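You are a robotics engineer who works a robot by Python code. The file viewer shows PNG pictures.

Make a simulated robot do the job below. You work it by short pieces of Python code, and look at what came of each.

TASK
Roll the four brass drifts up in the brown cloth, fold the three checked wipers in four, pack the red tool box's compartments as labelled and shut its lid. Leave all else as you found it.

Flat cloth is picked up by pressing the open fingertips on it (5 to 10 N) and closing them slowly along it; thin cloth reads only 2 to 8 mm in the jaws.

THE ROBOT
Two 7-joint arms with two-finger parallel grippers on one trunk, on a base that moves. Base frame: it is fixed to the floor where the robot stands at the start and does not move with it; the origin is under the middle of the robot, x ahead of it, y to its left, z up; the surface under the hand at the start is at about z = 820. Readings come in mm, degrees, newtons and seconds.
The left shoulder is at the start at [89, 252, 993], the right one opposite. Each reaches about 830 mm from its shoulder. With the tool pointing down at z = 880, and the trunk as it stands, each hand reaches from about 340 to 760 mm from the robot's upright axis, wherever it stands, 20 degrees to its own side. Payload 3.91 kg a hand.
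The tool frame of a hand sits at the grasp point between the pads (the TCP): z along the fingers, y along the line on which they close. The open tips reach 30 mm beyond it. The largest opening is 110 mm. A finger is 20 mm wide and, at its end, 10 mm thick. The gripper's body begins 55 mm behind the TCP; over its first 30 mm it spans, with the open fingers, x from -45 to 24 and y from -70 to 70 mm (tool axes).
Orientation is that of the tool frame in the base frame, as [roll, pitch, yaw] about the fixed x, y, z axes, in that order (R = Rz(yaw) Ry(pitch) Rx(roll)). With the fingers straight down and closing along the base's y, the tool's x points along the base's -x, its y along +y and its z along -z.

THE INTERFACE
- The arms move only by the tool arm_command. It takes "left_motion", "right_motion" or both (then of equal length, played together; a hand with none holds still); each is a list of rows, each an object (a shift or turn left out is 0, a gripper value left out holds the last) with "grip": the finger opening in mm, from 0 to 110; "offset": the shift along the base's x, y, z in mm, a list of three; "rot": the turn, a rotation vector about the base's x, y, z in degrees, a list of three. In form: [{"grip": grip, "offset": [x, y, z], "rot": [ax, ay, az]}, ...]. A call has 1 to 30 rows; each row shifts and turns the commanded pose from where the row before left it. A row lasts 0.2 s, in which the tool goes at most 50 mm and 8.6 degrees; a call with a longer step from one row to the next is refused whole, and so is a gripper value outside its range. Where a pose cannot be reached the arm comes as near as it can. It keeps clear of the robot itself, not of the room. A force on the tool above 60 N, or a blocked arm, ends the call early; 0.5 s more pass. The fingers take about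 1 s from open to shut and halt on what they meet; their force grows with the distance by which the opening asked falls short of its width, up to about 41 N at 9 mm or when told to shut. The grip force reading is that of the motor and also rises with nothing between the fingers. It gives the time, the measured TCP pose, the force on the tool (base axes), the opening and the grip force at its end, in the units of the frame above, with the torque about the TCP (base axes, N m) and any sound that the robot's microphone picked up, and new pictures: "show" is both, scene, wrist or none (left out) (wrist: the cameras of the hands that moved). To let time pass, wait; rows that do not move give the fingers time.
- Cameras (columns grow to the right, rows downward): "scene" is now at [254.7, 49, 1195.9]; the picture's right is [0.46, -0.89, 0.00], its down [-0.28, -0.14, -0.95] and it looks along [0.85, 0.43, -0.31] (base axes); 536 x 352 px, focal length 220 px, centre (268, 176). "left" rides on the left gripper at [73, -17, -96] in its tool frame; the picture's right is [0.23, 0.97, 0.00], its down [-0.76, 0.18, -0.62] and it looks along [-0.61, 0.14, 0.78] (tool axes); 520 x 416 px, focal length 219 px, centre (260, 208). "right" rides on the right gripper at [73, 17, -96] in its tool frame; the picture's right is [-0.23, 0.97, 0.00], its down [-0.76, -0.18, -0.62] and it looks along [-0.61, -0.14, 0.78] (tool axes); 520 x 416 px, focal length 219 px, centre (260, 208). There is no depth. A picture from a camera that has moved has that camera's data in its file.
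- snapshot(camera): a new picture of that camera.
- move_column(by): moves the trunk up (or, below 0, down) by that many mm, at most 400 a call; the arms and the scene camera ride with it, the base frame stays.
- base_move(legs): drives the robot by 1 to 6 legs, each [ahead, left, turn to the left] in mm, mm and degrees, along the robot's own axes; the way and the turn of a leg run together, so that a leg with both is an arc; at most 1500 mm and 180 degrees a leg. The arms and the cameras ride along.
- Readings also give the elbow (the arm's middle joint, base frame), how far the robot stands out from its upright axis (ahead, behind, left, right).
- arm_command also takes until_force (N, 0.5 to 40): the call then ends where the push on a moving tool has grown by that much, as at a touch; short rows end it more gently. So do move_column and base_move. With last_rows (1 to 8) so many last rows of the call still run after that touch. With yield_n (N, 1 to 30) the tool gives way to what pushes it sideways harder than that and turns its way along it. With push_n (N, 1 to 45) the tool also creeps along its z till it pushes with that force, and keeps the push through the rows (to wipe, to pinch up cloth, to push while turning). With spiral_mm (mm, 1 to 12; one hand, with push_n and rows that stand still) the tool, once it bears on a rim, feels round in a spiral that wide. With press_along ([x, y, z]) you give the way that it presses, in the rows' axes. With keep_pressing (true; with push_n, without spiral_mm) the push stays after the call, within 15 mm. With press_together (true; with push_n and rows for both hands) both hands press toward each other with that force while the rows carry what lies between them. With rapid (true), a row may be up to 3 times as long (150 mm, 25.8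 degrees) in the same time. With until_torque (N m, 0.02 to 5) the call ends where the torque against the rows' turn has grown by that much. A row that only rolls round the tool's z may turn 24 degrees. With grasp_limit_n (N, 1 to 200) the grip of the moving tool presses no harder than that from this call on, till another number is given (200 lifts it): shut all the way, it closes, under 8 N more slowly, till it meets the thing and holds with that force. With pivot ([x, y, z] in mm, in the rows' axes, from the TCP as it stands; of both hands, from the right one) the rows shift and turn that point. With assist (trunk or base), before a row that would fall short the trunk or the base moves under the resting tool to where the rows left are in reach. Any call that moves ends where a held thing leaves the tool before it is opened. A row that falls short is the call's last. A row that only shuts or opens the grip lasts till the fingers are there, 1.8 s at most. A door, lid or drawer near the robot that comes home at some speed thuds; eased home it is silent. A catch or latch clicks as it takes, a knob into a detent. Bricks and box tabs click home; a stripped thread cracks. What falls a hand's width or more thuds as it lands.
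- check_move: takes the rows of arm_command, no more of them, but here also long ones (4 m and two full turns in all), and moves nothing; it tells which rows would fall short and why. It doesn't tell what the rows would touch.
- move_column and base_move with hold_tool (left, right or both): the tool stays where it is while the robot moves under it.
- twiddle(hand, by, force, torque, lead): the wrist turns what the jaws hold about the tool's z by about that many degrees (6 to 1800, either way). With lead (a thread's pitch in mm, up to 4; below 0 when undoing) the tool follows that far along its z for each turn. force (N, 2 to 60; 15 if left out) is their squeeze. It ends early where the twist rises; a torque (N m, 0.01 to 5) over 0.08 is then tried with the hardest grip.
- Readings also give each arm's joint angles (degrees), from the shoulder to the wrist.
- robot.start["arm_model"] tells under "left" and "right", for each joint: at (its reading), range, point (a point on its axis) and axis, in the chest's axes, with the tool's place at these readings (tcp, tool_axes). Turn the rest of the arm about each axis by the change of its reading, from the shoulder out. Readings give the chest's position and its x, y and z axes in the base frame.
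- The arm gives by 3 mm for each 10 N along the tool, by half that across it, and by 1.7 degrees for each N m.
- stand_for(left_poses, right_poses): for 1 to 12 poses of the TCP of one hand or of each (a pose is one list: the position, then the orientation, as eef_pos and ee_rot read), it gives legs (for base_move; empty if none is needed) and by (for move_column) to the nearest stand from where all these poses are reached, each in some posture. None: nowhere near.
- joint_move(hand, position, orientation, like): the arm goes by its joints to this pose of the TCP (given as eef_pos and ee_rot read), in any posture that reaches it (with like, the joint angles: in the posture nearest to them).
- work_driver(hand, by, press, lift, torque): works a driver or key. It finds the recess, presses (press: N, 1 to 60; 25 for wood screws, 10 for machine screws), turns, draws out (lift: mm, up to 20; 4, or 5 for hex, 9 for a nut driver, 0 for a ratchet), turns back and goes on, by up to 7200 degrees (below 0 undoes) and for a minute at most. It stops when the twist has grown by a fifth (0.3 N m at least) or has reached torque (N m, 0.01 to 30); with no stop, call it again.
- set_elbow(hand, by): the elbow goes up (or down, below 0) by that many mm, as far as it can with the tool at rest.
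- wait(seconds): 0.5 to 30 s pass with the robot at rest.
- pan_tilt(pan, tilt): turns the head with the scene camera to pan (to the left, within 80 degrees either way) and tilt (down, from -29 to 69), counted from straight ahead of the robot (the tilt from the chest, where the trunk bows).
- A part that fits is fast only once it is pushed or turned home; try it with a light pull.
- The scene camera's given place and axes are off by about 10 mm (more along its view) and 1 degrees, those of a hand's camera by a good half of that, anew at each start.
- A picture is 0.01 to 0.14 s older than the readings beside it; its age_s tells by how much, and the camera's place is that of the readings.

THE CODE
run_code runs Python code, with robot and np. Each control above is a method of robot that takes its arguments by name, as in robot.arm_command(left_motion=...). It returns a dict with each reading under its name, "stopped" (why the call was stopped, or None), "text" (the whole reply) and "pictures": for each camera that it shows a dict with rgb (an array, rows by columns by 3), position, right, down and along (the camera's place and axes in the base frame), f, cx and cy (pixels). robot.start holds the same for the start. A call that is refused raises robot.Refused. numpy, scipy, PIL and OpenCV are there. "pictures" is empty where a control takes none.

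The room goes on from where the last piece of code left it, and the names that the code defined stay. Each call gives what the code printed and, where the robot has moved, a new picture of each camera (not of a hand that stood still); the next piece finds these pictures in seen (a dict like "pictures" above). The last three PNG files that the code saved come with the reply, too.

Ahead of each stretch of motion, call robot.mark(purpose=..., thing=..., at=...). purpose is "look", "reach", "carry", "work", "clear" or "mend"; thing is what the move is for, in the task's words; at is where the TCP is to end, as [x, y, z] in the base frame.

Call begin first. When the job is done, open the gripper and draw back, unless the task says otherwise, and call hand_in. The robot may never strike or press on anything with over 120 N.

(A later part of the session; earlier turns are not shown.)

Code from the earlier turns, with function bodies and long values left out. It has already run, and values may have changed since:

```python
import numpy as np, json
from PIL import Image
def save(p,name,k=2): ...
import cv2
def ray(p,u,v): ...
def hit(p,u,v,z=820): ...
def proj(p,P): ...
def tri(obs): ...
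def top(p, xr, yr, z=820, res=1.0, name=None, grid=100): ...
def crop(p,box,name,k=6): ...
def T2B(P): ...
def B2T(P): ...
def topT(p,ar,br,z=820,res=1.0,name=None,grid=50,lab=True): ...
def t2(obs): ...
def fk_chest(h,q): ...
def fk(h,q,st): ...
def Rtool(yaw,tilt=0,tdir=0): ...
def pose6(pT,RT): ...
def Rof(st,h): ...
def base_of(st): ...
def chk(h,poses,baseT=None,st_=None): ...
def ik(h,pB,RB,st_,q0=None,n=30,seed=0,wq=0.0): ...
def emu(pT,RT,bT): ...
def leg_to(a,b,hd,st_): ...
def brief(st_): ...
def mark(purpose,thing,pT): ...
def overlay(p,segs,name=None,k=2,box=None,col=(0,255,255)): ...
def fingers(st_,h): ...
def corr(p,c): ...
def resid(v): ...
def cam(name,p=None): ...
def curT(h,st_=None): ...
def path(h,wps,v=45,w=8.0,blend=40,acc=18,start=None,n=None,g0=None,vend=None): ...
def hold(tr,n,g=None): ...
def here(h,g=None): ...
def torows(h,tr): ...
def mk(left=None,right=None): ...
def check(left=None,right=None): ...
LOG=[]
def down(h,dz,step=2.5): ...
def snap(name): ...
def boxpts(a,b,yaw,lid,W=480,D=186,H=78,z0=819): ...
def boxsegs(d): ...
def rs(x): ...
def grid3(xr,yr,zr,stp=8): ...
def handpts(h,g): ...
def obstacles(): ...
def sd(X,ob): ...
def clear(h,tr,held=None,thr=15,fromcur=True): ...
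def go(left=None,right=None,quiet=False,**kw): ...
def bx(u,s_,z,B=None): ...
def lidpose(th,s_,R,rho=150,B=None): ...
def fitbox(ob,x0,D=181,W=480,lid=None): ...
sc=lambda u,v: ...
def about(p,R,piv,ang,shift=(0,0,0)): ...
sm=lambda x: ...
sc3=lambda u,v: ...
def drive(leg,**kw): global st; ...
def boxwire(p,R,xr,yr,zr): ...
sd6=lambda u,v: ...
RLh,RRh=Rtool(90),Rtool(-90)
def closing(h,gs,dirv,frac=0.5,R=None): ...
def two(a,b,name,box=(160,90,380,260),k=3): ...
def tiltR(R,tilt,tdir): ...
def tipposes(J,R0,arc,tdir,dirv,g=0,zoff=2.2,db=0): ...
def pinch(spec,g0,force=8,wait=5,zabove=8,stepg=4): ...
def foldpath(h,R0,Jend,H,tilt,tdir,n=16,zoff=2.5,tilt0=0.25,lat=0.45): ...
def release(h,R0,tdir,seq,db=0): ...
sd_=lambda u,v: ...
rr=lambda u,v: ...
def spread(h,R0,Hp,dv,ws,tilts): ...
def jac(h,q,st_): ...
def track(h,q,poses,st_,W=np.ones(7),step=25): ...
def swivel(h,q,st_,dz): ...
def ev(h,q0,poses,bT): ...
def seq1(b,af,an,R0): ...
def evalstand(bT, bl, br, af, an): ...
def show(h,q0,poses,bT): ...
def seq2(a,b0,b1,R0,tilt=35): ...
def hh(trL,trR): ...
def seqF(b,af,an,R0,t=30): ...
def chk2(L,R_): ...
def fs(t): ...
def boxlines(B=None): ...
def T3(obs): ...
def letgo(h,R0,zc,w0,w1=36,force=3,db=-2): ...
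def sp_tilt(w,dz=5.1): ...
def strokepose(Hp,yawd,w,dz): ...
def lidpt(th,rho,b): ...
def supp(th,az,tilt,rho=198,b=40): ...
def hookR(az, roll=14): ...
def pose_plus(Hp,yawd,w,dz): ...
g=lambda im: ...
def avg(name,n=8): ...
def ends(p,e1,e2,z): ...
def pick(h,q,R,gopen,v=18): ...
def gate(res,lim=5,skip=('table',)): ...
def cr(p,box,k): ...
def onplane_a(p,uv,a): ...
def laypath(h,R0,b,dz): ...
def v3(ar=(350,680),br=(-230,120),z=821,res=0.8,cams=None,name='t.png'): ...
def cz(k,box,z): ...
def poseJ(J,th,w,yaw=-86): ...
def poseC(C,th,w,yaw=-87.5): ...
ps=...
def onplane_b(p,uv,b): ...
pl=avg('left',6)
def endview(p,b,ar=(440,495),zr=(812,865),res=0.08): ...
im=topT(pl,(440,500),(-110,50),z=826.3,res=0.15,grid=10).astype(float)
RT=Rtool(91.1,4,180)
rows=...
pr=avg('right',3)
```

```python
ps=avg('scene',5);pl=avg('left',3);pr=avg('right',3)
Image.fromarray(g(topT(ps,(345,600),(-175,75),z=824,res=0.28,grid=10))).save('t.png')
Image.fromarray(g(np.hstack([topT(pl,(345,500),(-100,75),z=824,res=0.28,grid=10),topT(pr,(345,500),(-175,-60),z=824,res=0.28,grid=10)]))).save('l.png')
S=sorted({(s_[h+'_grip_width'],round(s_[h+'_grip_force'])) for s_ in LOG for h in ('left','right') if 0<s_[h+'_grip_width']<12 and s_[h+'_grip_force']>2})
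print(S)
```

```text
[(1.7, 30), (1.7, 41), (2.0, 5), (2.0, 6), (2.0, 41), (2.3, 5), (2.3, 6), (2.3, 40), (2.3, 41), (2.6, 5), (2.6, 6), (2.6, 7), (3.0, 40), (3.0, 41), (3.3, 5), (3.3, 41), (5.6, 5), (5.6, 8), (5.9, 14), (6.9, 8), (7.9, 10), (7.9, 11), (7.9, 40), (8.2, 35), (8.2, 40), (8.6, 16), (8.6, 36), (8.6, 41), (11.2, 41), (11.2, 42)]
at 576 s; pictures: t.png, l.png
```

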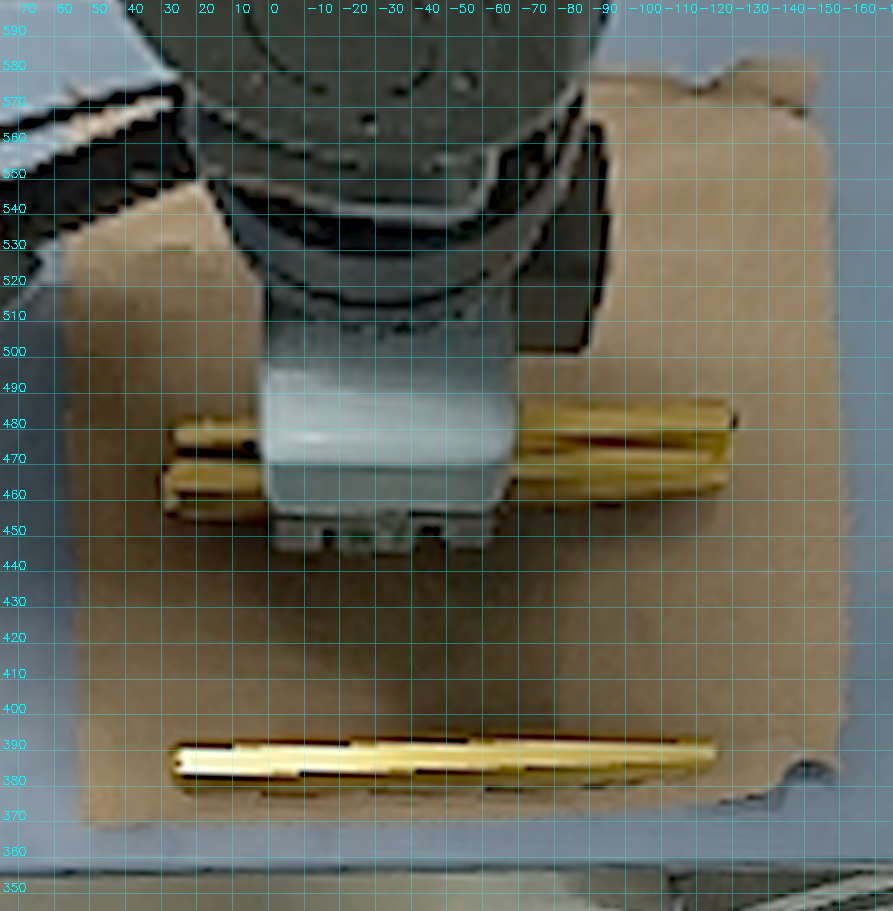

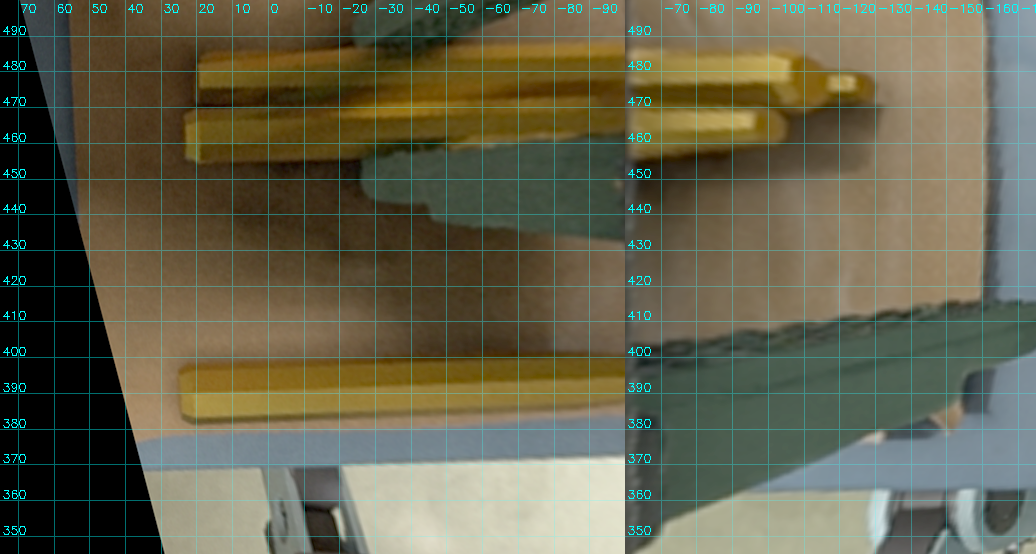

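```python
for i,s_ in enumerate(LOG):
    o=[(h[0],s_[h+'_grip_width'],round(s_[h+'_grip_force']),int(B2T(s_[h+'_eef_pos'])[2])) for h in ('left','right') if 0<s_[h+'_grip_width']<12 and s_[h+'_grip_force']>2]
    if o: print(i,round(s_['time_s']),o)
```

```text
12 57 [('l', 3.0, 41, 898)]
13 60 [('l', 3.0, 41, 898)]
14 63 [('l', 3.0, 41, 898)]
15 66 [('l', 3.0, 41, 898)]
16 67 [('l', 3.0, 41, 898), ('r', 3.0, 41, 899)]
17 74 [('l', 3.0, 40, 897), ('r', 3.0, 40, 899)]
32 114 [('l', 1.7, 30, 848), ('r', 7.9, 11, 850)]
33 117 [('l', 1.7, 30, 881), ('r', 7.9, 10, 883)]
36 124 [('l', 5.6, 8, 848), ('r', 1.7, 41, 850)]
37 127 [('l', 1.7, 41, 875), ('r', 1.7, 41, 877)]
38 128 [('l', 1.7, 41, 874), ('r', 1.7, 41, 875)]
40 135 [('l', 2.0, 6, 848), ('r', 1.7, 41, 850)]
41 138 [('l', 2.0, 5, 888), ('r', 1.7, 41, 889)]
42 140 [('l', 2.0, 6, 856), ('r', 1.7, 41, 857)]
51 165 [('l', 5.9, 14, 849)]
53 172 [('l', 2.6, 5, 848), ('r', 2.0, 41, 850)]
54 175 [('l', 2.6, 6, 853), ('r', 2.0, 41, 853)]
57 185 [('r', 3.3, 41, 851)]
58 187 [('r', 3.3, 41, 905)]
59 190 [('r', 3.0, 41, 857)]
66 214 [('l', 2.6, 7, 848), ('r', 2.3, 41, 850)]
67 218 [('l', 2.6, 6, 850), ('r', 2.3, 41, 852)]
70 233 [('r', 5.6, 5, 851)]
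71 237 [('r', 3.0, 41, 854)]
76 254 [('l', 3.3, 5, 848), ('r', 2.3, 40, 850)]
77 257 [('l', 2.3, 41, 853), ('r', 2.3, 41, 853)]
80 273 [('l', 8.6, 36, 849)]
81 276 [('l', 8.2, 35, 854)]
87 292 [('r', 8.6, 41, 852)]
88 295 [('r', 7.9, 40, 1041)]
89 299 [('r', 8.2, 40, 934)]
90 302 [('r', 8.2, 40, 863)]
94 312 [('r', 8.6, 16, 853)]
95 315 [('r', 6.9, 8, 1046)]
96 320 [('r', 6.9, 8, 928)]
97 323 [('r', 6.9, 8, 875)]
111 352 [('r', 11.2, 41, 852)]
112 357 [('r', 11.2, 42, 942)]
113 359 [('r', 11.2, 42, 881)]
145 438 [('r', 1.7, 41, 854)]
146 440 [('r', 1.7, 41, 971)]
147 445 [('r', 1.7, 41, 857)]
149 451 [('l', 2.3, 6, 849), ('r', 2.3, 6, 850)]
150 454 [('l', 2.0, 6, 1054), ('r', 2.3, 6, 1054)]
151 457 [('l', 2.0, 6, 1088), ('r', 2.3, 5, 1089)]
152 461 [('l', 2.0, 6, 866), ('r', 2.3, 5, 867)]
at 576 s; pictures: none, as the robot has not moved
```

```python
p,R0=curT('left');RS=Rtool(90.6);q=np.array([444,-28.4,853.6])
L=[(p+[0,0,3],R0,0),(p+[-2,0,8],R0,0),(p+[-9,0,10],Rtool(90.8,2.5,180),0),(p+[-19,0,9],Rtool(90.7,1,180),0),(q+[2,0,17],RS,0),(q+[0,0,11],RS,0),(q+[0,0,6],RS,0),(q+[0,0,3],RS,0),(q+[0,0,1],RS,0),(q,RS,0),(q,RS,0),(q,RS,30),(q,RS,34),(q+[0,0,4],RS,36),(q+[0,-2,14],RS,37),(q+[-2,-8,22],RS,55),(q+[-6,-16,23],RS,85),(q+[-8,-19,22],RS,110),(q+[-8,-19,21],RS,110)]
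print(min(hh(L,here('right'))))
if check(left=L):
    mark('mend','brass drifts',q)
    r=go(left=L)
    pl=snap('left');ps=snap('scene')
    Image.fromarray(g(topT(pl,(355,510),(-140,70),z=826,res=0.2,grid=10))).save('t.png')
```

```text
16
rows 19 every row is in reach
t=582.6 stopped=None
left: T=[435.8 -47.9 875.6] x=[-0.01, 1.0, 0.0] z=[-0.0, -0.0, -1.0] F=[-0.4  0.7 -0.1] M=[-0.07, -0.09, 0.01] w=109.9 gf=0.0 q=[113.2, 8.5, -95.6, 117.2, 82.8, -86.6, 20.0] elb=[ 510.3  251.2 1086.9]
right: T=[ 451.8 -192.5  900.1] x=[0.0, -1.0, -0.01] z=[0.0, 0.01, -1.0] F=[ 0.4 -0.5  0.1] M=[0.04, 0.08, 0.01] w=64.0 gf=0.0 q=[115.5, 48.1, -93.7, 137.9, 84.3, -87.3, -0.5] elb=[ 419.5 -499.6 1105.9]
baseT=[109.2 -17.2] hd=0.0 chestz=1129.1
left joints allow a turn about the tool's z of: [190.0, -160.0]
stops so far: 2, the hardest at 76 N
at 583 s; pictures: scene, left, t.png
```

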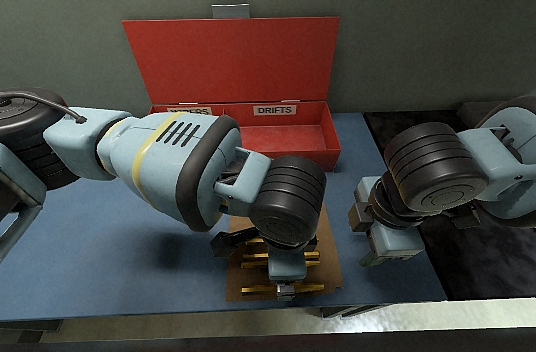

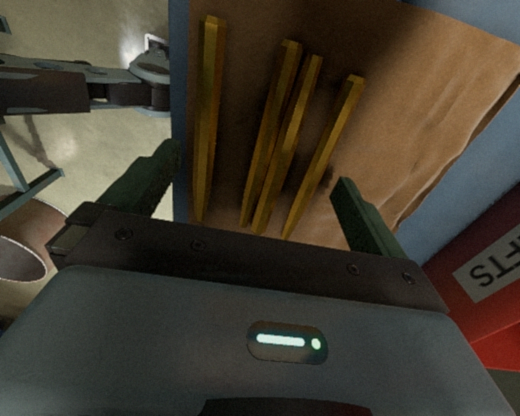

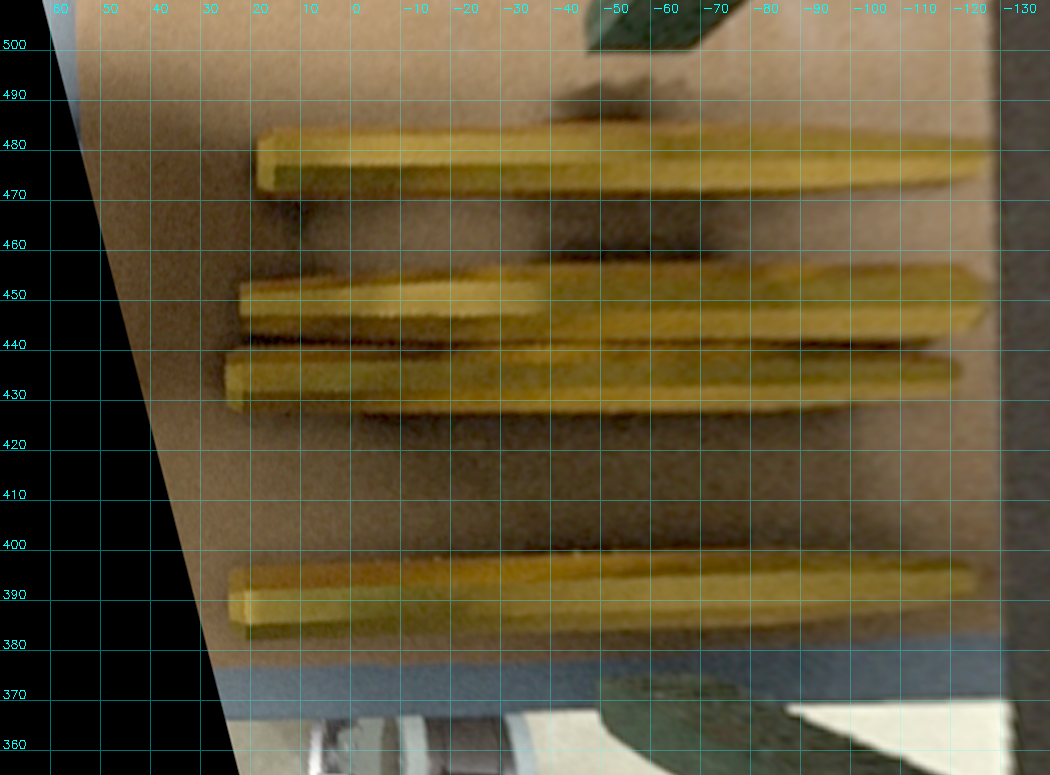

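```python
q=np.array([435.8,-48,853.8])
L=[(q+[0,0,z],RS,110) for z in (17,11,6,2.5,0.5,0)]
for w_ in (106,101,95,89,83,77,71,66,61,57.5,57.5):
    L.append((np.array([490.8-min(4.5,(110-w_)*0.6)-w_/2+0.8,-48,853.8]),RS,float(w_)))
mark('mend','brass drifts',L[-1][0])
r=go(left=L)
pl=snap('left');ps=snap('scene')
Image.fromarray(g(topT(pl,(355,510),(-140,70),z=826,res=0.2,grid=10))).save('t.png')
```

```text
t=586.3 stopped=None
left: T=[458.1 -47.7 854.2] x=[-0.01, 1.0, 0.0] z=[-0.0, -0.0, -1.0] F=[-2.6  0.7  0.6] M=[-0.09, 0.03, 0.0] w=58.1 gf=1.0 q=[112.0, 9.0, -97.9, 112.9, 81.0, -84.3, 15.5] elb=[ 508.4  255.3 1080.2]
right: T=[ 451.6 -192.5  900.2] x=[0.0, -1.0, -0.01] z=[0.0, 0.01, -1.0] F=[ 0.3 -0.  -0.1] M=[-0.01, 0.05, 0.01] w=64.0 gf=0.1 q=[115.4, 48.2, -93.7, 137.9, 84.3, -87.2, -0.5] elb=[ 419.5 -499.6 1105.9]
baseT=[109.1 -17.3] hd=0.0 chestz=1129.5
left joints allow a turn about the tool's z of: [180.0, -160.0]
stops so far: 2, the hardest at 76 N
at 586 s; pictures: scene, left, t.png
```

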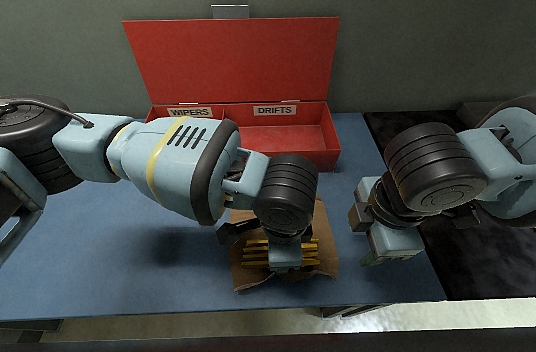

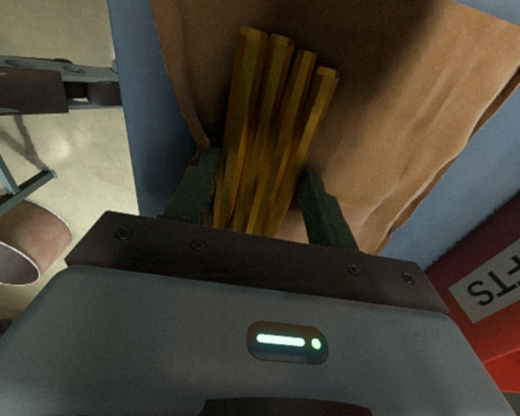

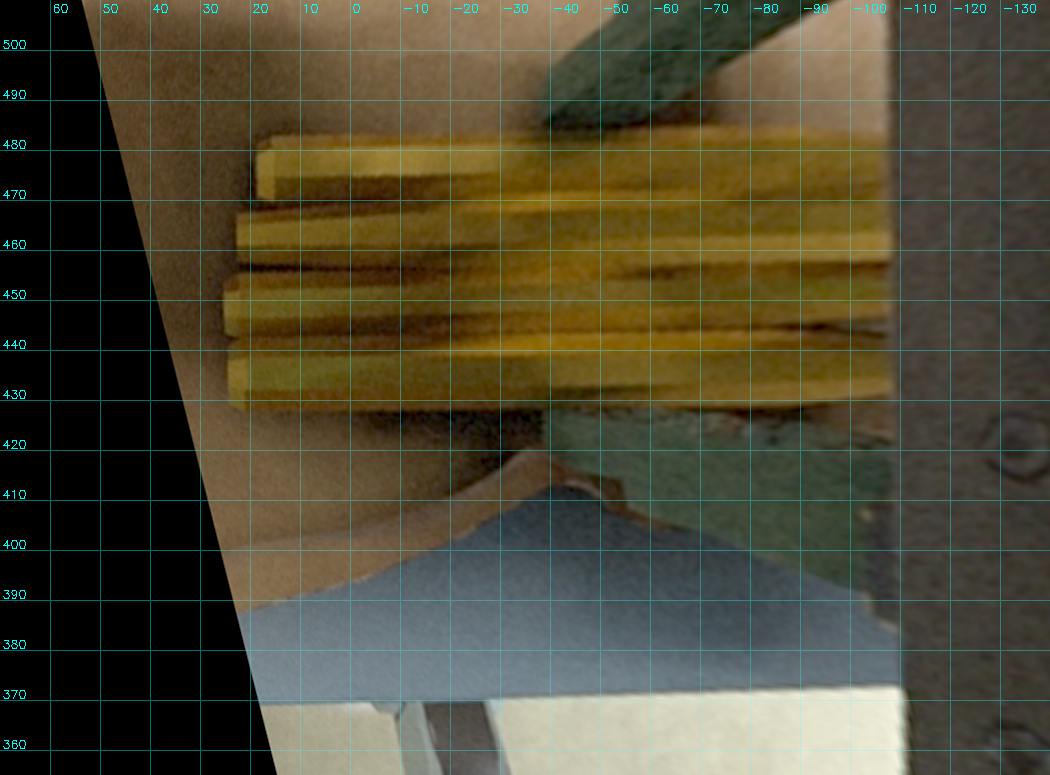

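```python
L=[]
for w_,z in ((60,854),(64,853.3),(70,852.8),(77,852.5),(84,852.4),(91,852.4),(98,852.4),(103,852.4),(103,852.4)):
    L.append((np.array([487.5+min(2.5,(w_-58)*0.4)-w_/2,-48,z]),RS,float(w_)))
mark('mend','brown cloth',L[-1][0])
r=go(left=L)
pl=snap('left');ps=snap('scene')
Image.fromarray(g(np.hstack([topT(pl,(355,510),(-110,70),z=821,res=0.3,grid=10),topT(ps,(355,510),(-170,70),z=821,res=0.3,grid=10)]))).save('t.png')
```

```text
t=588.4 stopped=None
left: T=[438.2 -47.3 852.2] x=[-0.01, 1.0, -0.0] z=[0.01, 0.0, -1.0] F=[-0.   0.9  0.1] M=[-0.11, -0.04, 0.01] w=103.3 gf=0.1 q=[111.5, 8.4, -98.4, 116.2, 79.6, -84.7, 19.7] elb=[ 508.2  250.9 1076. ]
right: T=[ 451.8 -192.5  900.1] x=[0.0, -1.0, -0.01] z=[0.0, 0.01, -1.0] F=[ 0.2 -0.2 -0.2] M=[0.02, 0.06, 0.02] w=64.0 gf=0.0 q=[115.4, 48.2, -93.7, 137.9, 84.3, -87.2, -0.5] elb=[ 419.5 -499.6 1105.9]
baseT=[109.2 -17.2] hd=0.0 chestz=1129.5
left joints allow a turn about the tool's z of: [190.0, -160.0]
stops so far: 2, the hardest at 76 N
at 588 s; pictures: scene, left, t.png
```

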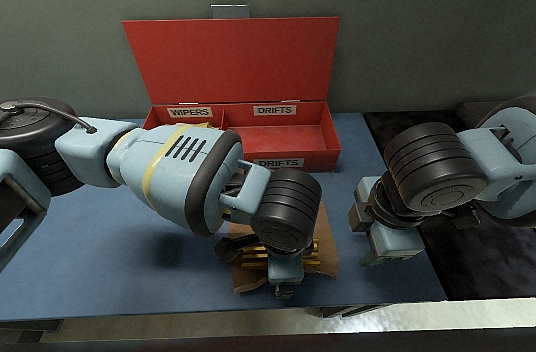

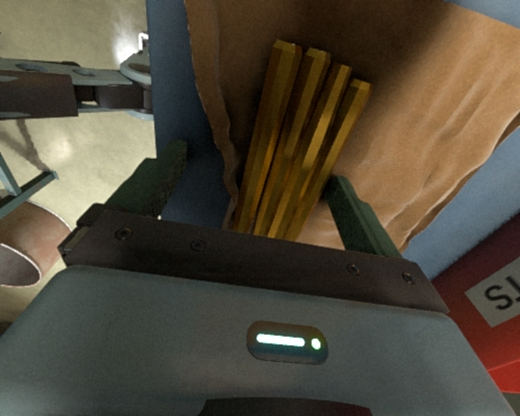

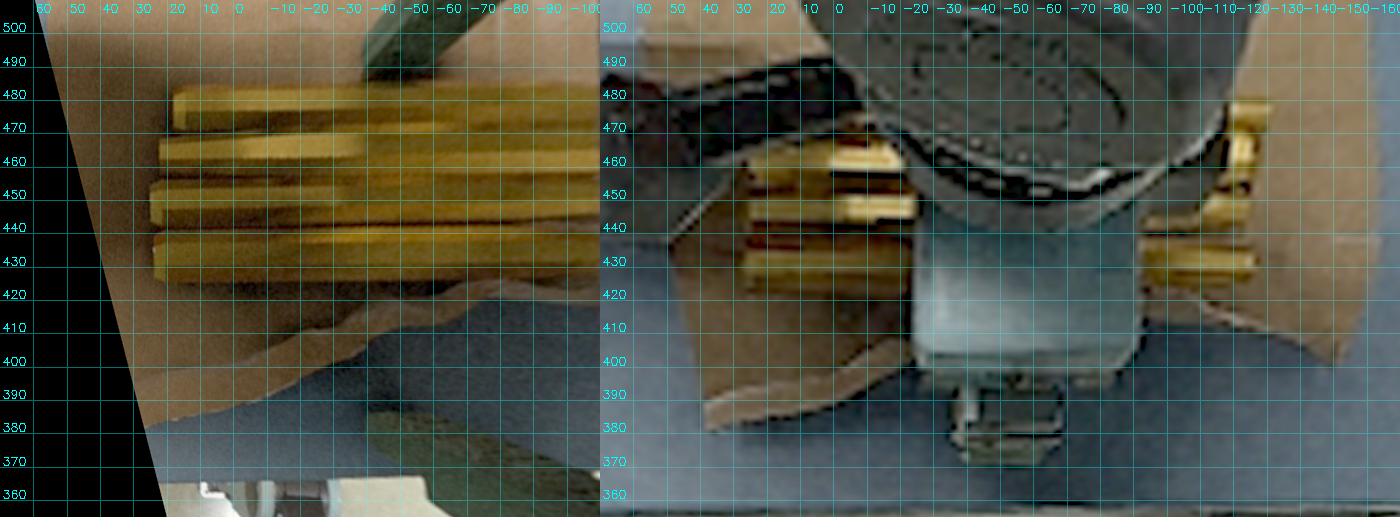

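```python
p,_=curT('left')
L=path('left',[(p+[0,0,35],RS,100),((405,28,896),RLh,40),((400,30,885),RLh,26)],v=26,acc=10,blend=20)
R_=here('right')*3+path('right',[((412,-140,886),RRh,26)],v=14,acc=6,n=len(L)-3)
R_=R_[:len(L)] if len(R_)>len(L) else R_
print(len(L),len(R_),hh(L,R_))
if check(left=L,right=R_):
    mark('mend','brown cloth',(400,30,850))
    r=go(left=L,right=R_)
    pl=snap('left');pr=snap('right');ps=snap('scene')
    Image.fromarray(g(np.hstack([topT(pl,(355,510),(-50,70),z=821,res=0.25,grid=10),topT(ps,(355,510),(-130,20),z=821,res=0.25,grid=10),topT(pr,(355,510),(-170,-50),z=821,res=0.25,grid=10)]))).save('t.png')
```

```text
8 8 [16, 16, 25, 42, 55, 64, 59, 50]
rows 8 every row is in reach
t=590.5 stopped=None
left: T=[400.6  29.4 884.9] x=[0.0, 1.0, -0.0] z=[-0.01, -0.0, -1.0] F=[-0.3  0.4  0.1] M=[-0.04, -0.05, 0.01] w=26.1 gf=0.0 q=[114.6, 20.8, -96.2, 134.2, 82.5, -86.8, 23.8] elb=[ 499.3  321.6 1095.1]
right: T=[ 418.4 -149.3  887.9] x=[0.0, -1.0, -0.0] z=[0.01, 0.0, -1.0] F=[ 0.5 -0.2 -0.4] M=[0.01, 0.08, 0.02] w=33.0 gf=0.1 q=[113.1, 38.6, -94.4, 140.6, 81.2, -88.1, 12.0] elb=[ 453.8 -457.  1092.1]
baseT=[109.1 -17.3] hd=0.0 chestz=1128.7
left joints allow a turn about the tool's z of: [190.0, -150.0]
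right joints allow a turn about the tool's z of: [160.0, -180.0]
stops so far: 2, the hardest at 76 N
at 590 s; pictures: scene, right, left, t.png
```

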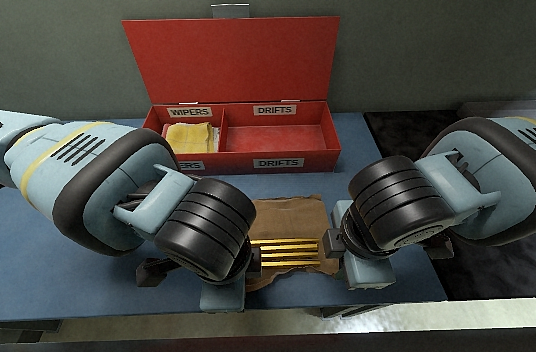

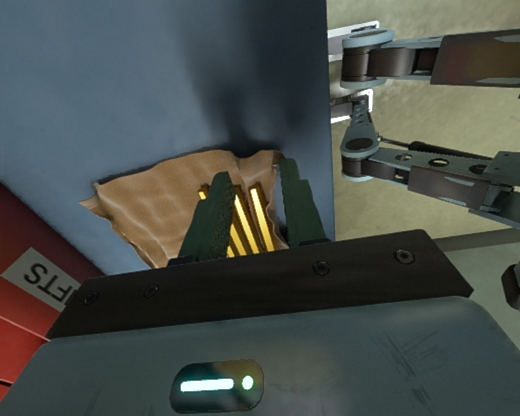

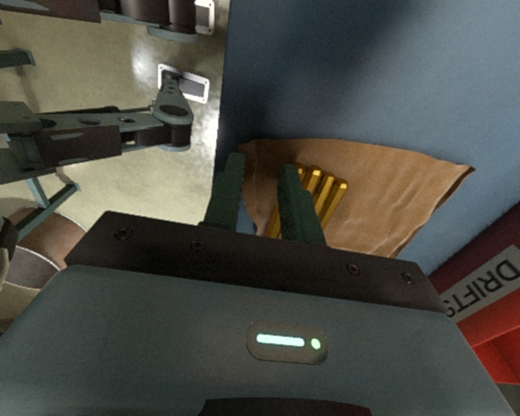

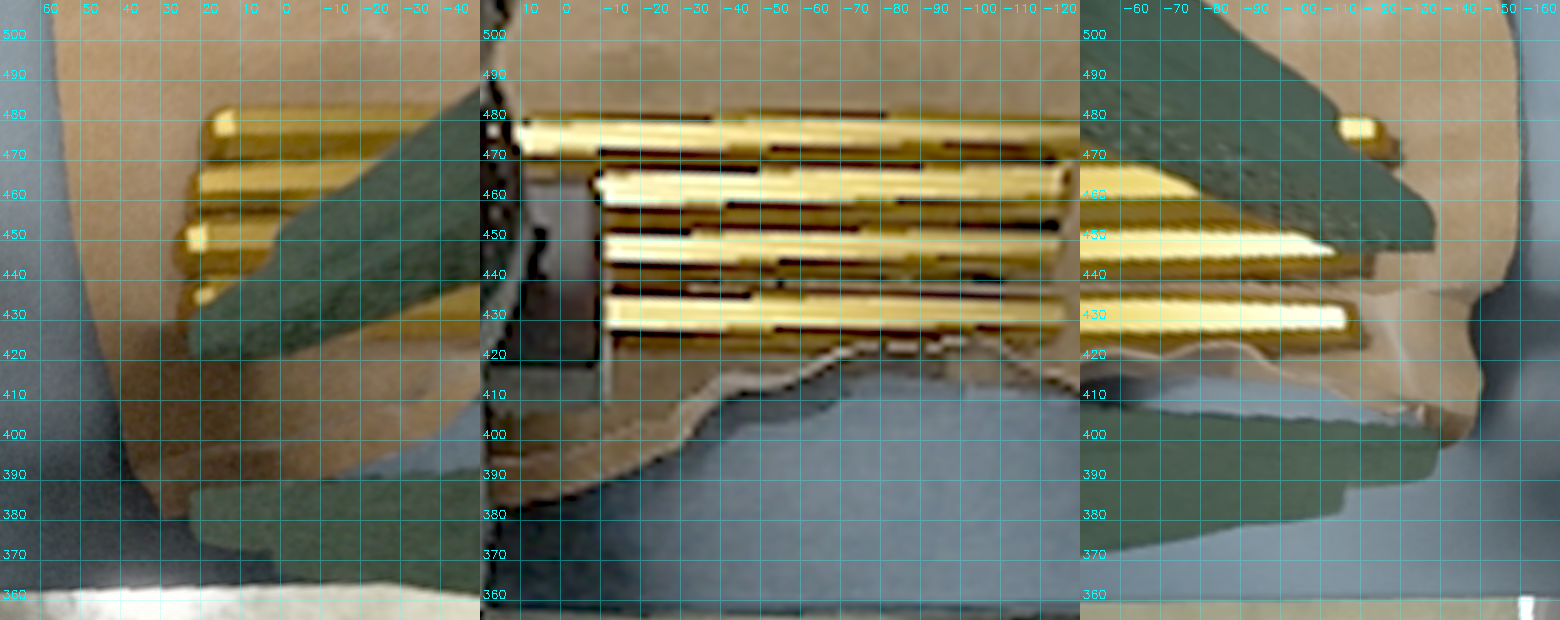

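```python
pr=avg('right',4);pl=avg('left',4)
Image.fromarray(cr(pr,(190,135,320,260),8)).save('r.png')
Image.fromarray(cr(pl,(210,120,350,250),7)).save('l.png')
```

```text
at 590 s; pictures: r.png, l.png
```

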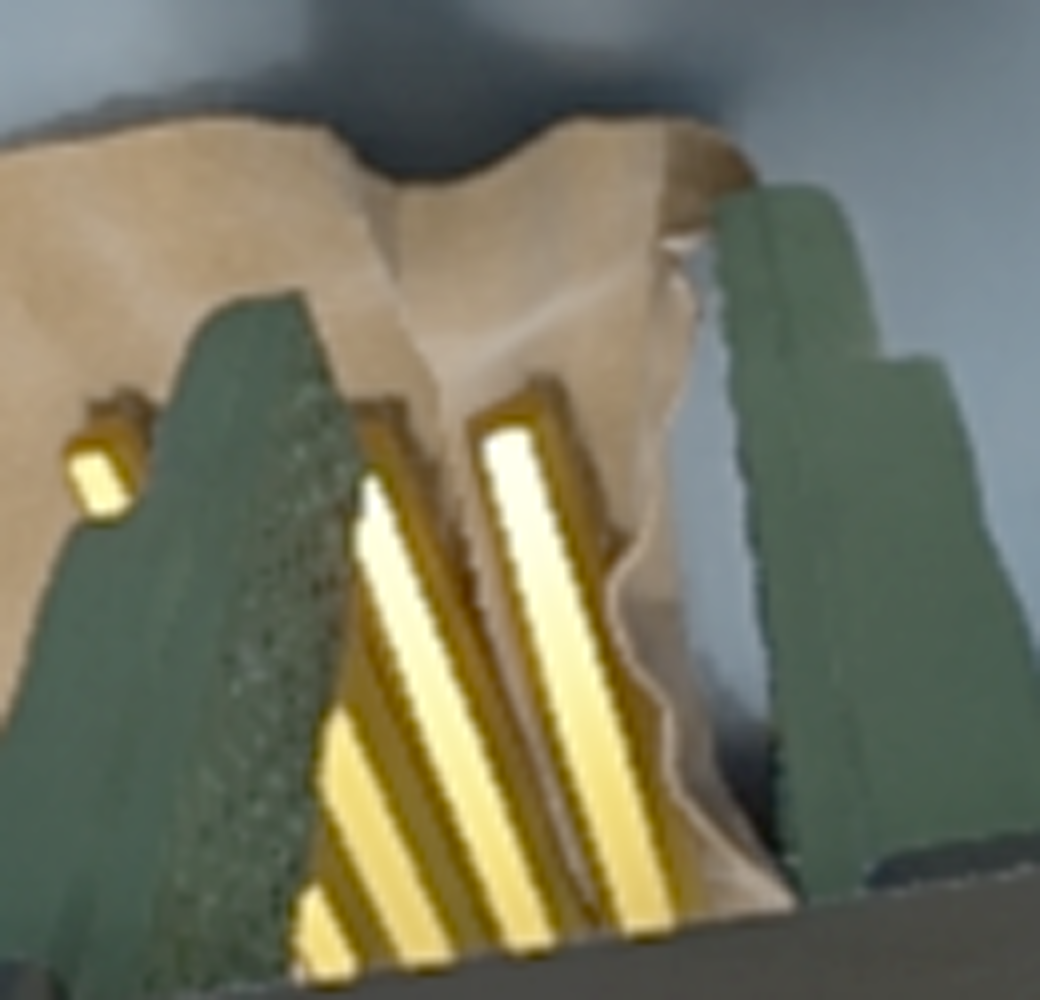

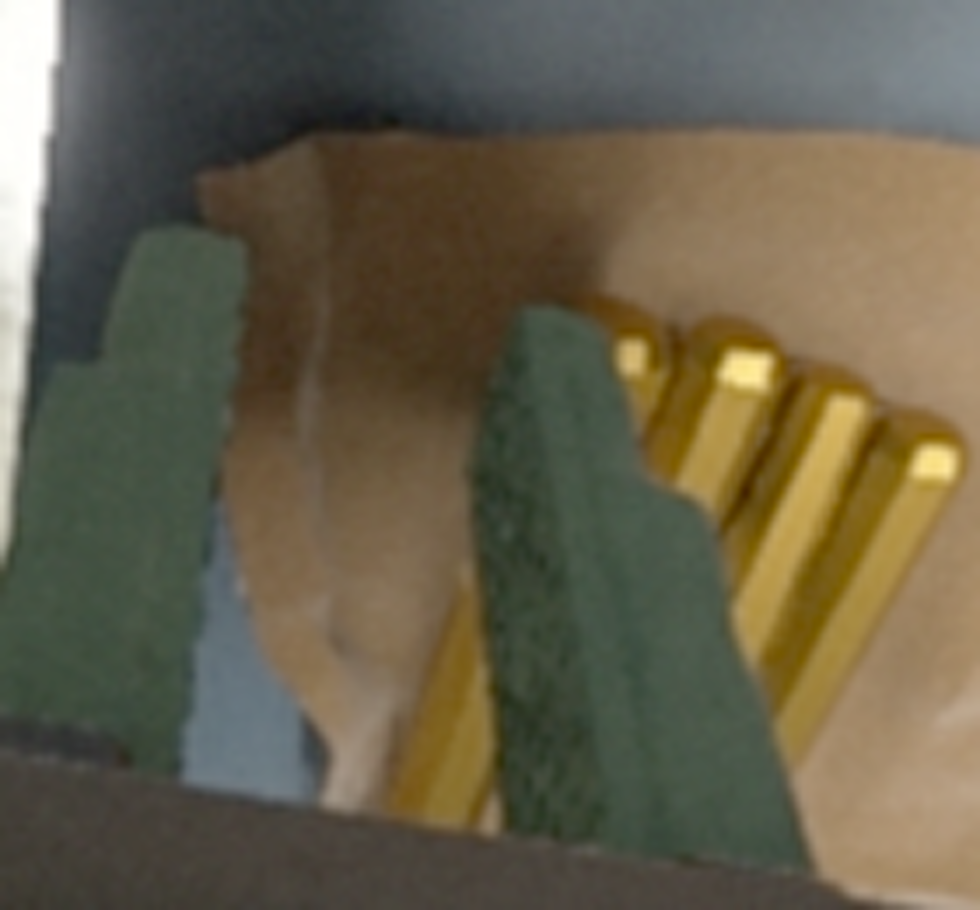

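```python
L=path('left',[((394,25,866),RLh,24)],v=10,acc=5,n=4);R_=path('right',[((409,-138,868),RRh,24)],v=10,acc=5,n=len(L))
tst=[(np.array([a_,-141,853.]),RRh,0) for a_ in (400,392,386,380)]
check(right=R_+[(np.array([409,-138,851.]),RRh,24)]+tst)
if check(left=L,right=R_):
    mark('mend','near edge of the brown cloth',(394,25,849))
    go(left=L,right=R_,quiet=True)
    r=pinch({'left':((394,25),RLh,(0.7,0,0)),'right':((409,-138),RRh,(0,0,0))},24,force=8,stepg=4,wait=4)
    pr=snap('right');pl=snap('left')
    Image.fromarray(np.hstack([cr(pl,(200,110,340,250),4),cr(pr,(190,110,330,250),4)])).save('w.png')
```

```text
rows 10 every row is in reach
rows 5 every row is in reach
t=594.8 stopped=None
left: T=[399.5  23.6 849. ] x=[0.0, 1.0, 0.0] z=[0.0, 0.0, -1.0] F=[-2.5  0.5  8.6] M=[0.02, -0.02, 0.02] w=2.6 gf=4.0 q=[110.8, 19.3, -100.5, 132.1, 76.1, -85.4, 24.0] elb=[ 498.4  313.5 1071. ]
right: T=[ 409.6 -137.2  850.8] x=[0.0, -1.0, 0.0] z=[0.0, 0.0, -1.0] F=[1.8 1.  5. ] M=[0.07, 0.0, 0.02] w=1.7 gf=41.3 q=[108.3, 35.5, -98.4, 139.3, 73.8, -87.1, 14.5] elb=[ 459.8 -440.9 1065. ]
baseT=[109.1 -17.2] hd=0.0 chestz=1128.7
left joints allow a turn about the tool's z of: [200.0, -160.0]
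right joints allow a turn about the tool's z of: [170.0, -190.0]
stops so far: 2, the hardest at 76 N
at 595 s; pictures: scene, right, left, w.png
```

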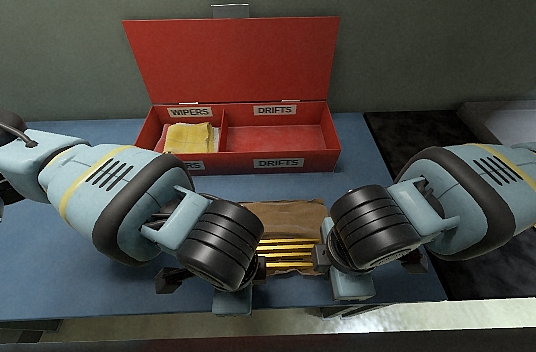

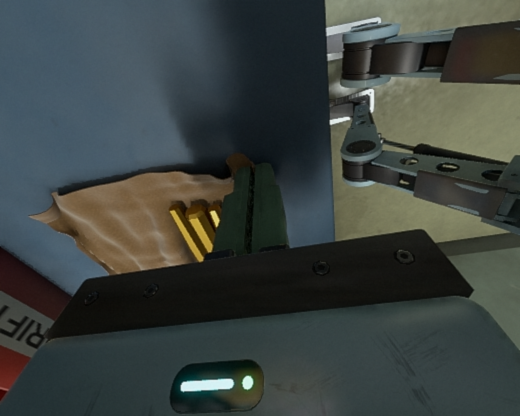

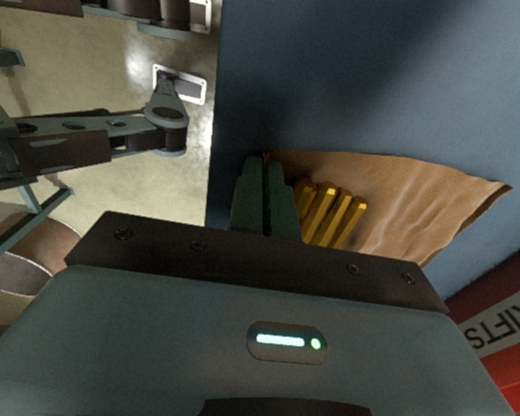

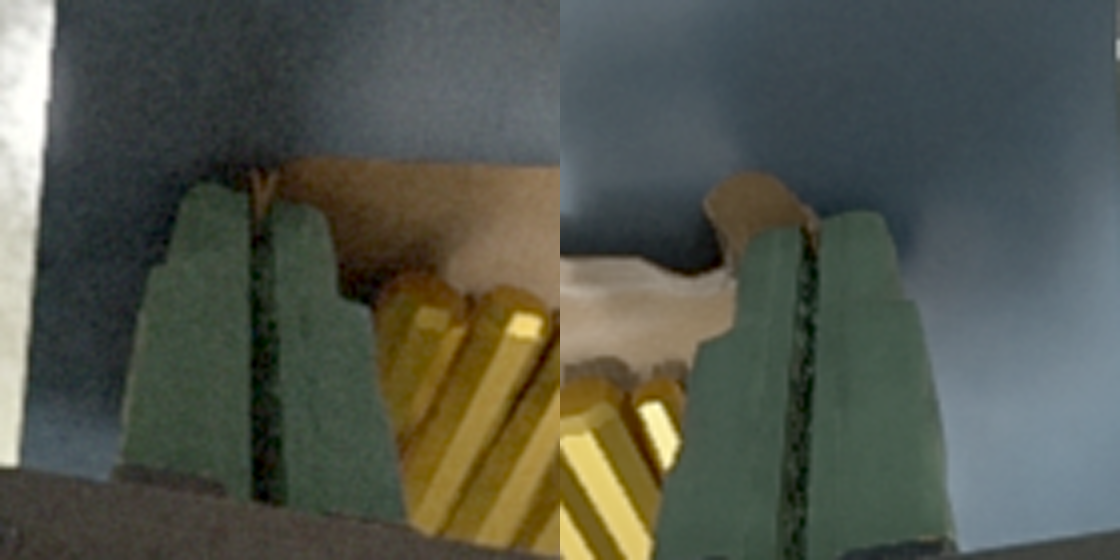

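```python
L=path('left',[((399.5,25,857),RLh,0),((398,35,859),RLh,0)],v=4,acc=3,blend=4)
R_=path('right',[((408,-138,858.5),RRh,0),((392,-145,860.5),RRh,0)],v=5,acc=3,blend=4,n=len(L))
n=max(len(L),len(R_));L+=hold(L,n+1-len(L));R_+=hold(R_,n+1-len(R_))
mark('mend','near edge of the brown cloth',(398,35,857))
r=go(left=L,right=R_)
pl=snap('left');pr=snap('right');ps=snap('scene')
Image.fromarray(g(np.hstack([topT(pl,(355,510),(-50,70),z=821,res=0.25,grid=10),topT(ps,(355,510),(-130,20),z=821,res=0.25,grid=10),topT(pr,(355,510),(-170,-50),z=821,res=0.25,grid=10)]))).save('t.png')
```

```text
t=596.5 stopped=None
left: T=[399.5  35.3 856.9] x=[-0.01, 1.0, -0.0] z=[0.0, -0.0, -1.0] F=[ 0.5 -2.1 -0.3] M=[-0.13, -0.07, -0.01] w=1.7 gf=41.2 q=[111.5, 21.7, -99.7, 134.3, 76.8, -85.7, 24.1] elb=[ 496.1  327.1 1076.1]
right: T=[ 391.4 -144.7  858.1] x=[0.0, -1.0, 0.0] z=[-0.0, -0.0, -1.0] F=[ 1.   2.7 -0.2] M=[0.06, 0.04, 0.02] w=1.7 gf=40.9 q=[108.4, 36.5, -97.9, 143.4, 74.2, -88.2, 17.4] elb=[ 456.8 -446.2 1066.2]
baseT=[109.2 -17.2] hd=0.0 chestz=1128.6
left joints allow a turn about the tool's z of: [200.0, -150.0]
right joints allow a turn about the tool's z of: [160.0, -190.0]
stops so far: 2, the hardest at 76 N
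at 597 s; pictures: scene, right, left, t.png
```

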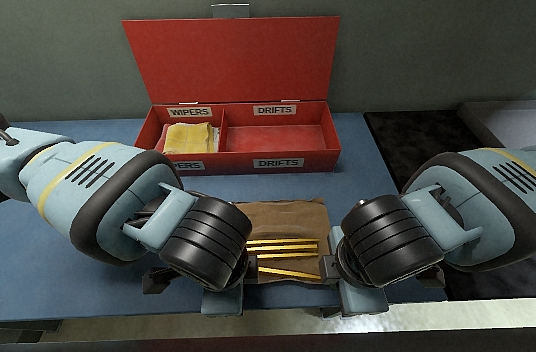

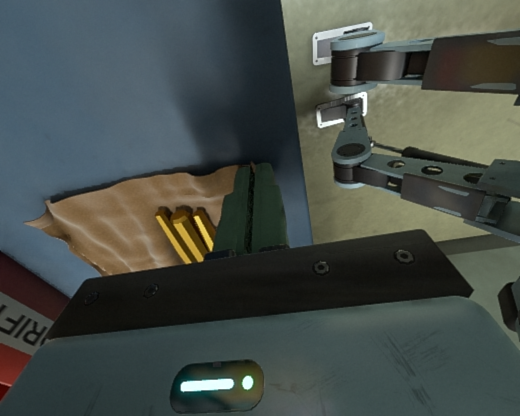

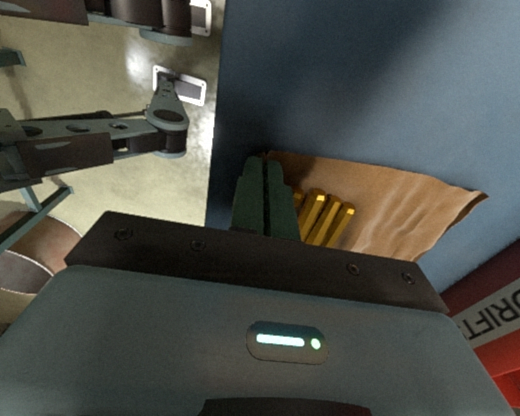

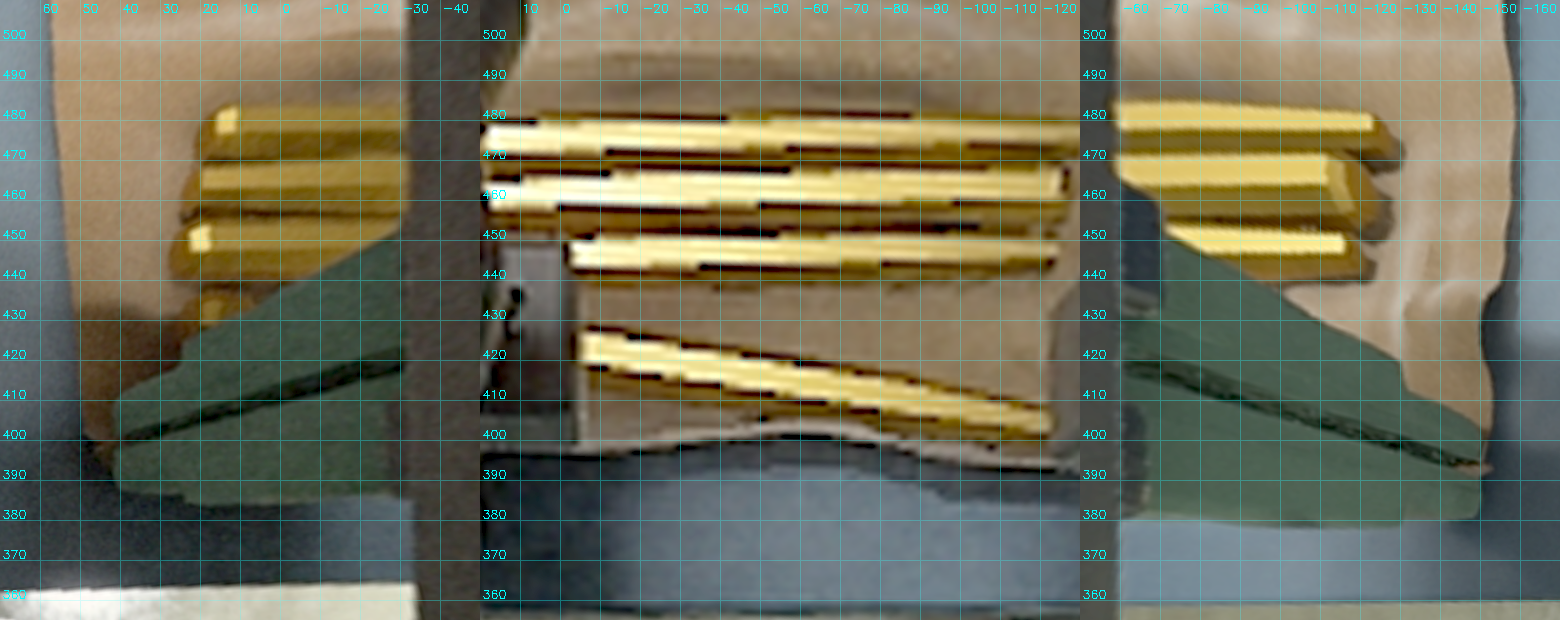

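```python
def jp(R0,a,b,hgt,t,gq,zt,tdir=180):
    R=tiltR(R0,t,tdir);return (np.array([a,b,zt+hgt])-30*R[:,2],R,gq)
ZL,ZR=820.5,821.5   # tip height that reads as the bench's surface
arcL=[(400,9,0),(401,13,0),(403.5,18,2),(407,23.5,5),(412,28.5,9),(418,32,13),(425,33.5,17),(432,33,21),(439,30.5,25),(445,27,28),(450,23.5,30),(453,21.5,30),(454,21,30)]
arcR=[(392,9.5,0),(393.5,14,0),(396.5,20,2),(400.5,26,5),(406,31,9),(412.5,34.5,13),(420,36,17),(427.5,35,21),(435,32,25),(441.5,28,28),(447,24,30),(450,21.5,30),(451,21,30)]
L=[jp(RLh,a,35,h_,t,0,ZL) for a,h_,t in arcL];R_=[jp(RRh,a,-144.3,h_,t,0,ZR) for a,h_,t in arcR]
print(L[0][0],R_[0][0],L[-1][0],min(hh(L,R_)))
if check(left=L,right=R_):
    mark('work','near edge of the brown cloth',L[-1][0])
    r=go(left=L+hold(L,1),right=R_+hold(R_,1))
    pl=snap('left');pr=snap('right');ps=snap('scene')
    Image.fromarray(g(np.hstack([topT(pl,(385,520),(-50,70),z=830,res=0.25,grid=10),topT(ps,(385,520),(-130,20),z=830,res=0.25,grid=10),topT(pr,(385,520),(-170,-50),z=830,res=0.25,grid=10)]))).save('t.png')
```

```text
[400.   35.  859.5] [ 392.  -144.3  861. ] [469.   35.  867.5] 49
rows 13 every row is in reach
t=599.5 stopped=None
left: T=[467.9  35.1 867.1] x=[0.0, 1.0, 0.0] z=[-0.5, 0.0, -0.87] F=[-0.1  0.4 -0.4] M=[-0.13, -0.03, 0.08] w=2.0 gf=41.8 q=[107.3, 23.0, -92.4, 104.0, 108.3, -90.7, -9.1] elb=[ 489.7  333.6 1058.1]
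right: T=[ 466.1 -144.5  868.3] x=[0.0, -1.0, -0.0] z=[-0.5, 0.0, -0.86] F=[0.1 0.9 0.5] M=[0.01, 0.0, 0.04] w=1.7 gf=40.9 q=[107.0, 34.3, -92.0, 110.4, 107.8, -92.9, -14.0] elb=[ 461.9 -435.2 1062. ]
baseT=[109.2 -17.2] hd=0.0 chestz=1129.4
left joints allow a turn about the tool's z of: [160.0, -220.0]
right joints allow a turn about the tool's z of: [210.0, -160.0]
stops so far: 2, the hardest at 76 N
at 600 s; pictures: scene, right, left, t.png
```

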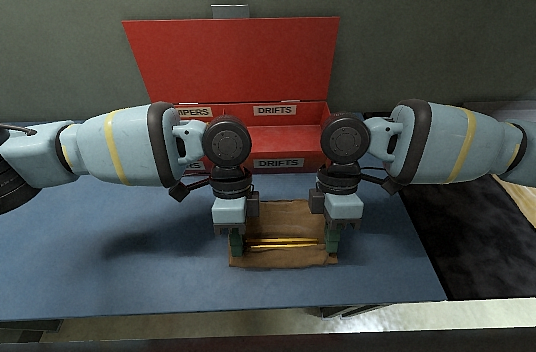

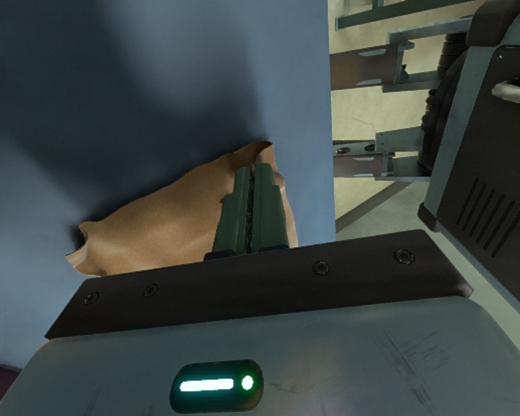

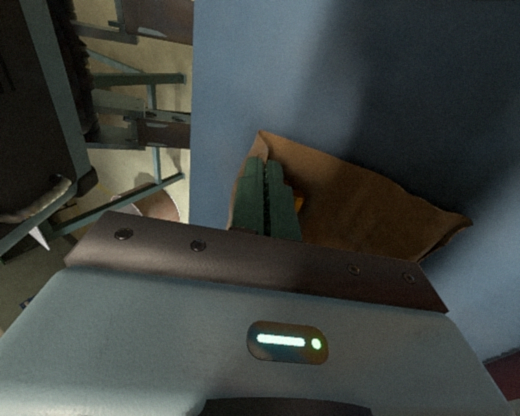

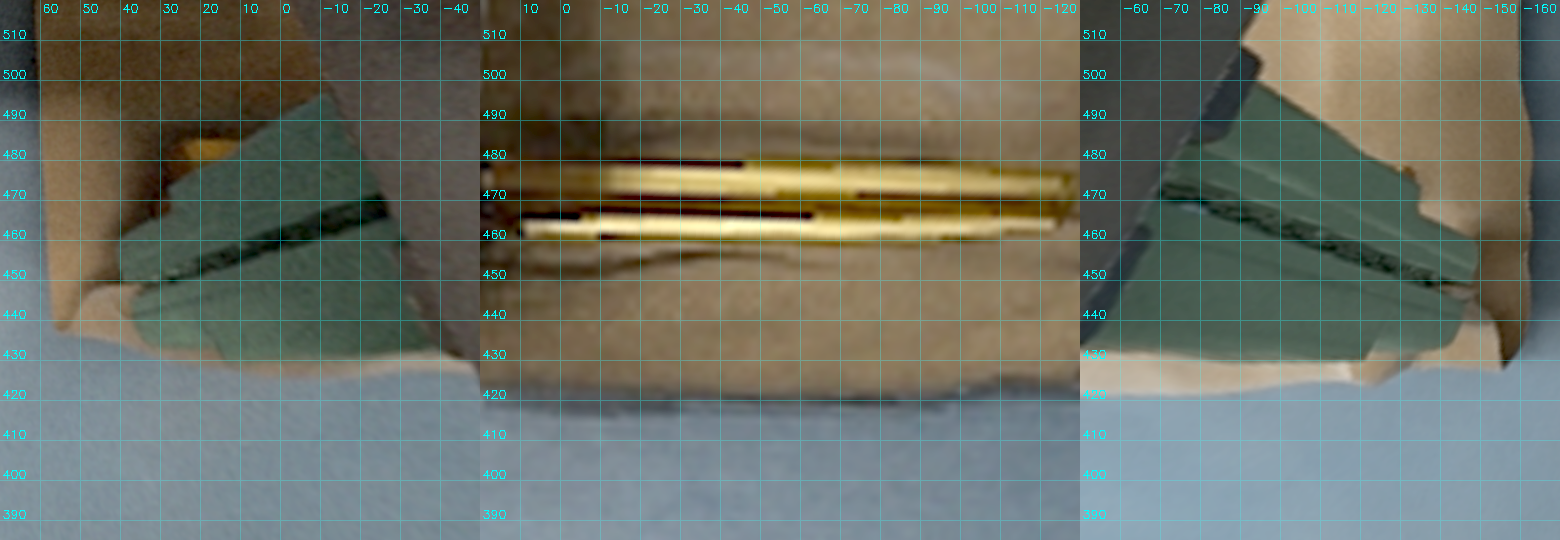

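```python
L=[jp(RLh,a,35.2,h_,t,0,ZL) for a,h_,t in [(456,20,31),(459,18.5,33),(462,17.5,35),(463.5,17,35),(463.5,17,35)]]
R_=[jp(RRh,a,-144.8,h_,t,0,ZR) for a,h_,t in [(453,20,31),(456,18,33),(459,17,35),(460.5,16,35),(460.5,16,35)]]
r=go(left=L,right=R_)
pl=snap('left');pr=snap('right');ps=snap('scene')
Image.fromarray(g(topT(ps,(395,600),(-180,80),z=830,res=0.25,grid=10))).save('t.png')
Image.fromarray(np.hstack([cr(pl,(200,110,340,250),4),cr(pr,(190,110,330,250),4)])).save('w.png')
```

```text
t=600.6 stopped=None
left: T=[480.6  35.4 861.9] x=[-0.0, 1.0, -0.0] z=[-0.57, -0.0, -0.82] F=[-0.  -0.1 -0.2] M=[-0.14, -0.01, 0.08] w=2.0 gf=41.3 q=[105.8, 21.6, -91.8, 97.4, 111.7, -93.5, -13.7] elb=[ 490.5  327.  1050.1]
right: T=[ 476.6 -145.   862.9] x=[0.0, -1.0, 0.0] z=[-0.57, -0.0, -0.82] F=[-0.3  1.2  0.4] M=[0.02, 0.01, 0.0] w=1.7 gf=41.2 q=[105.8, 32.7, -91.9, 104.5, 110.7, -95.2, -17.7] elb=[ 465.  -426.9 1055. ]
baseT=[109.1 -17.3] hd=0.0 chestz=1129.4
left joints allow a turn about the tool's z of: [160.0, -220.0]
right joints allow a turn about the tool's z of: [220.0, -160.0]
stops so far: 2, the hardest at 76 N
at 601 s; pictures: scene, right, left, t.png, w.png
```

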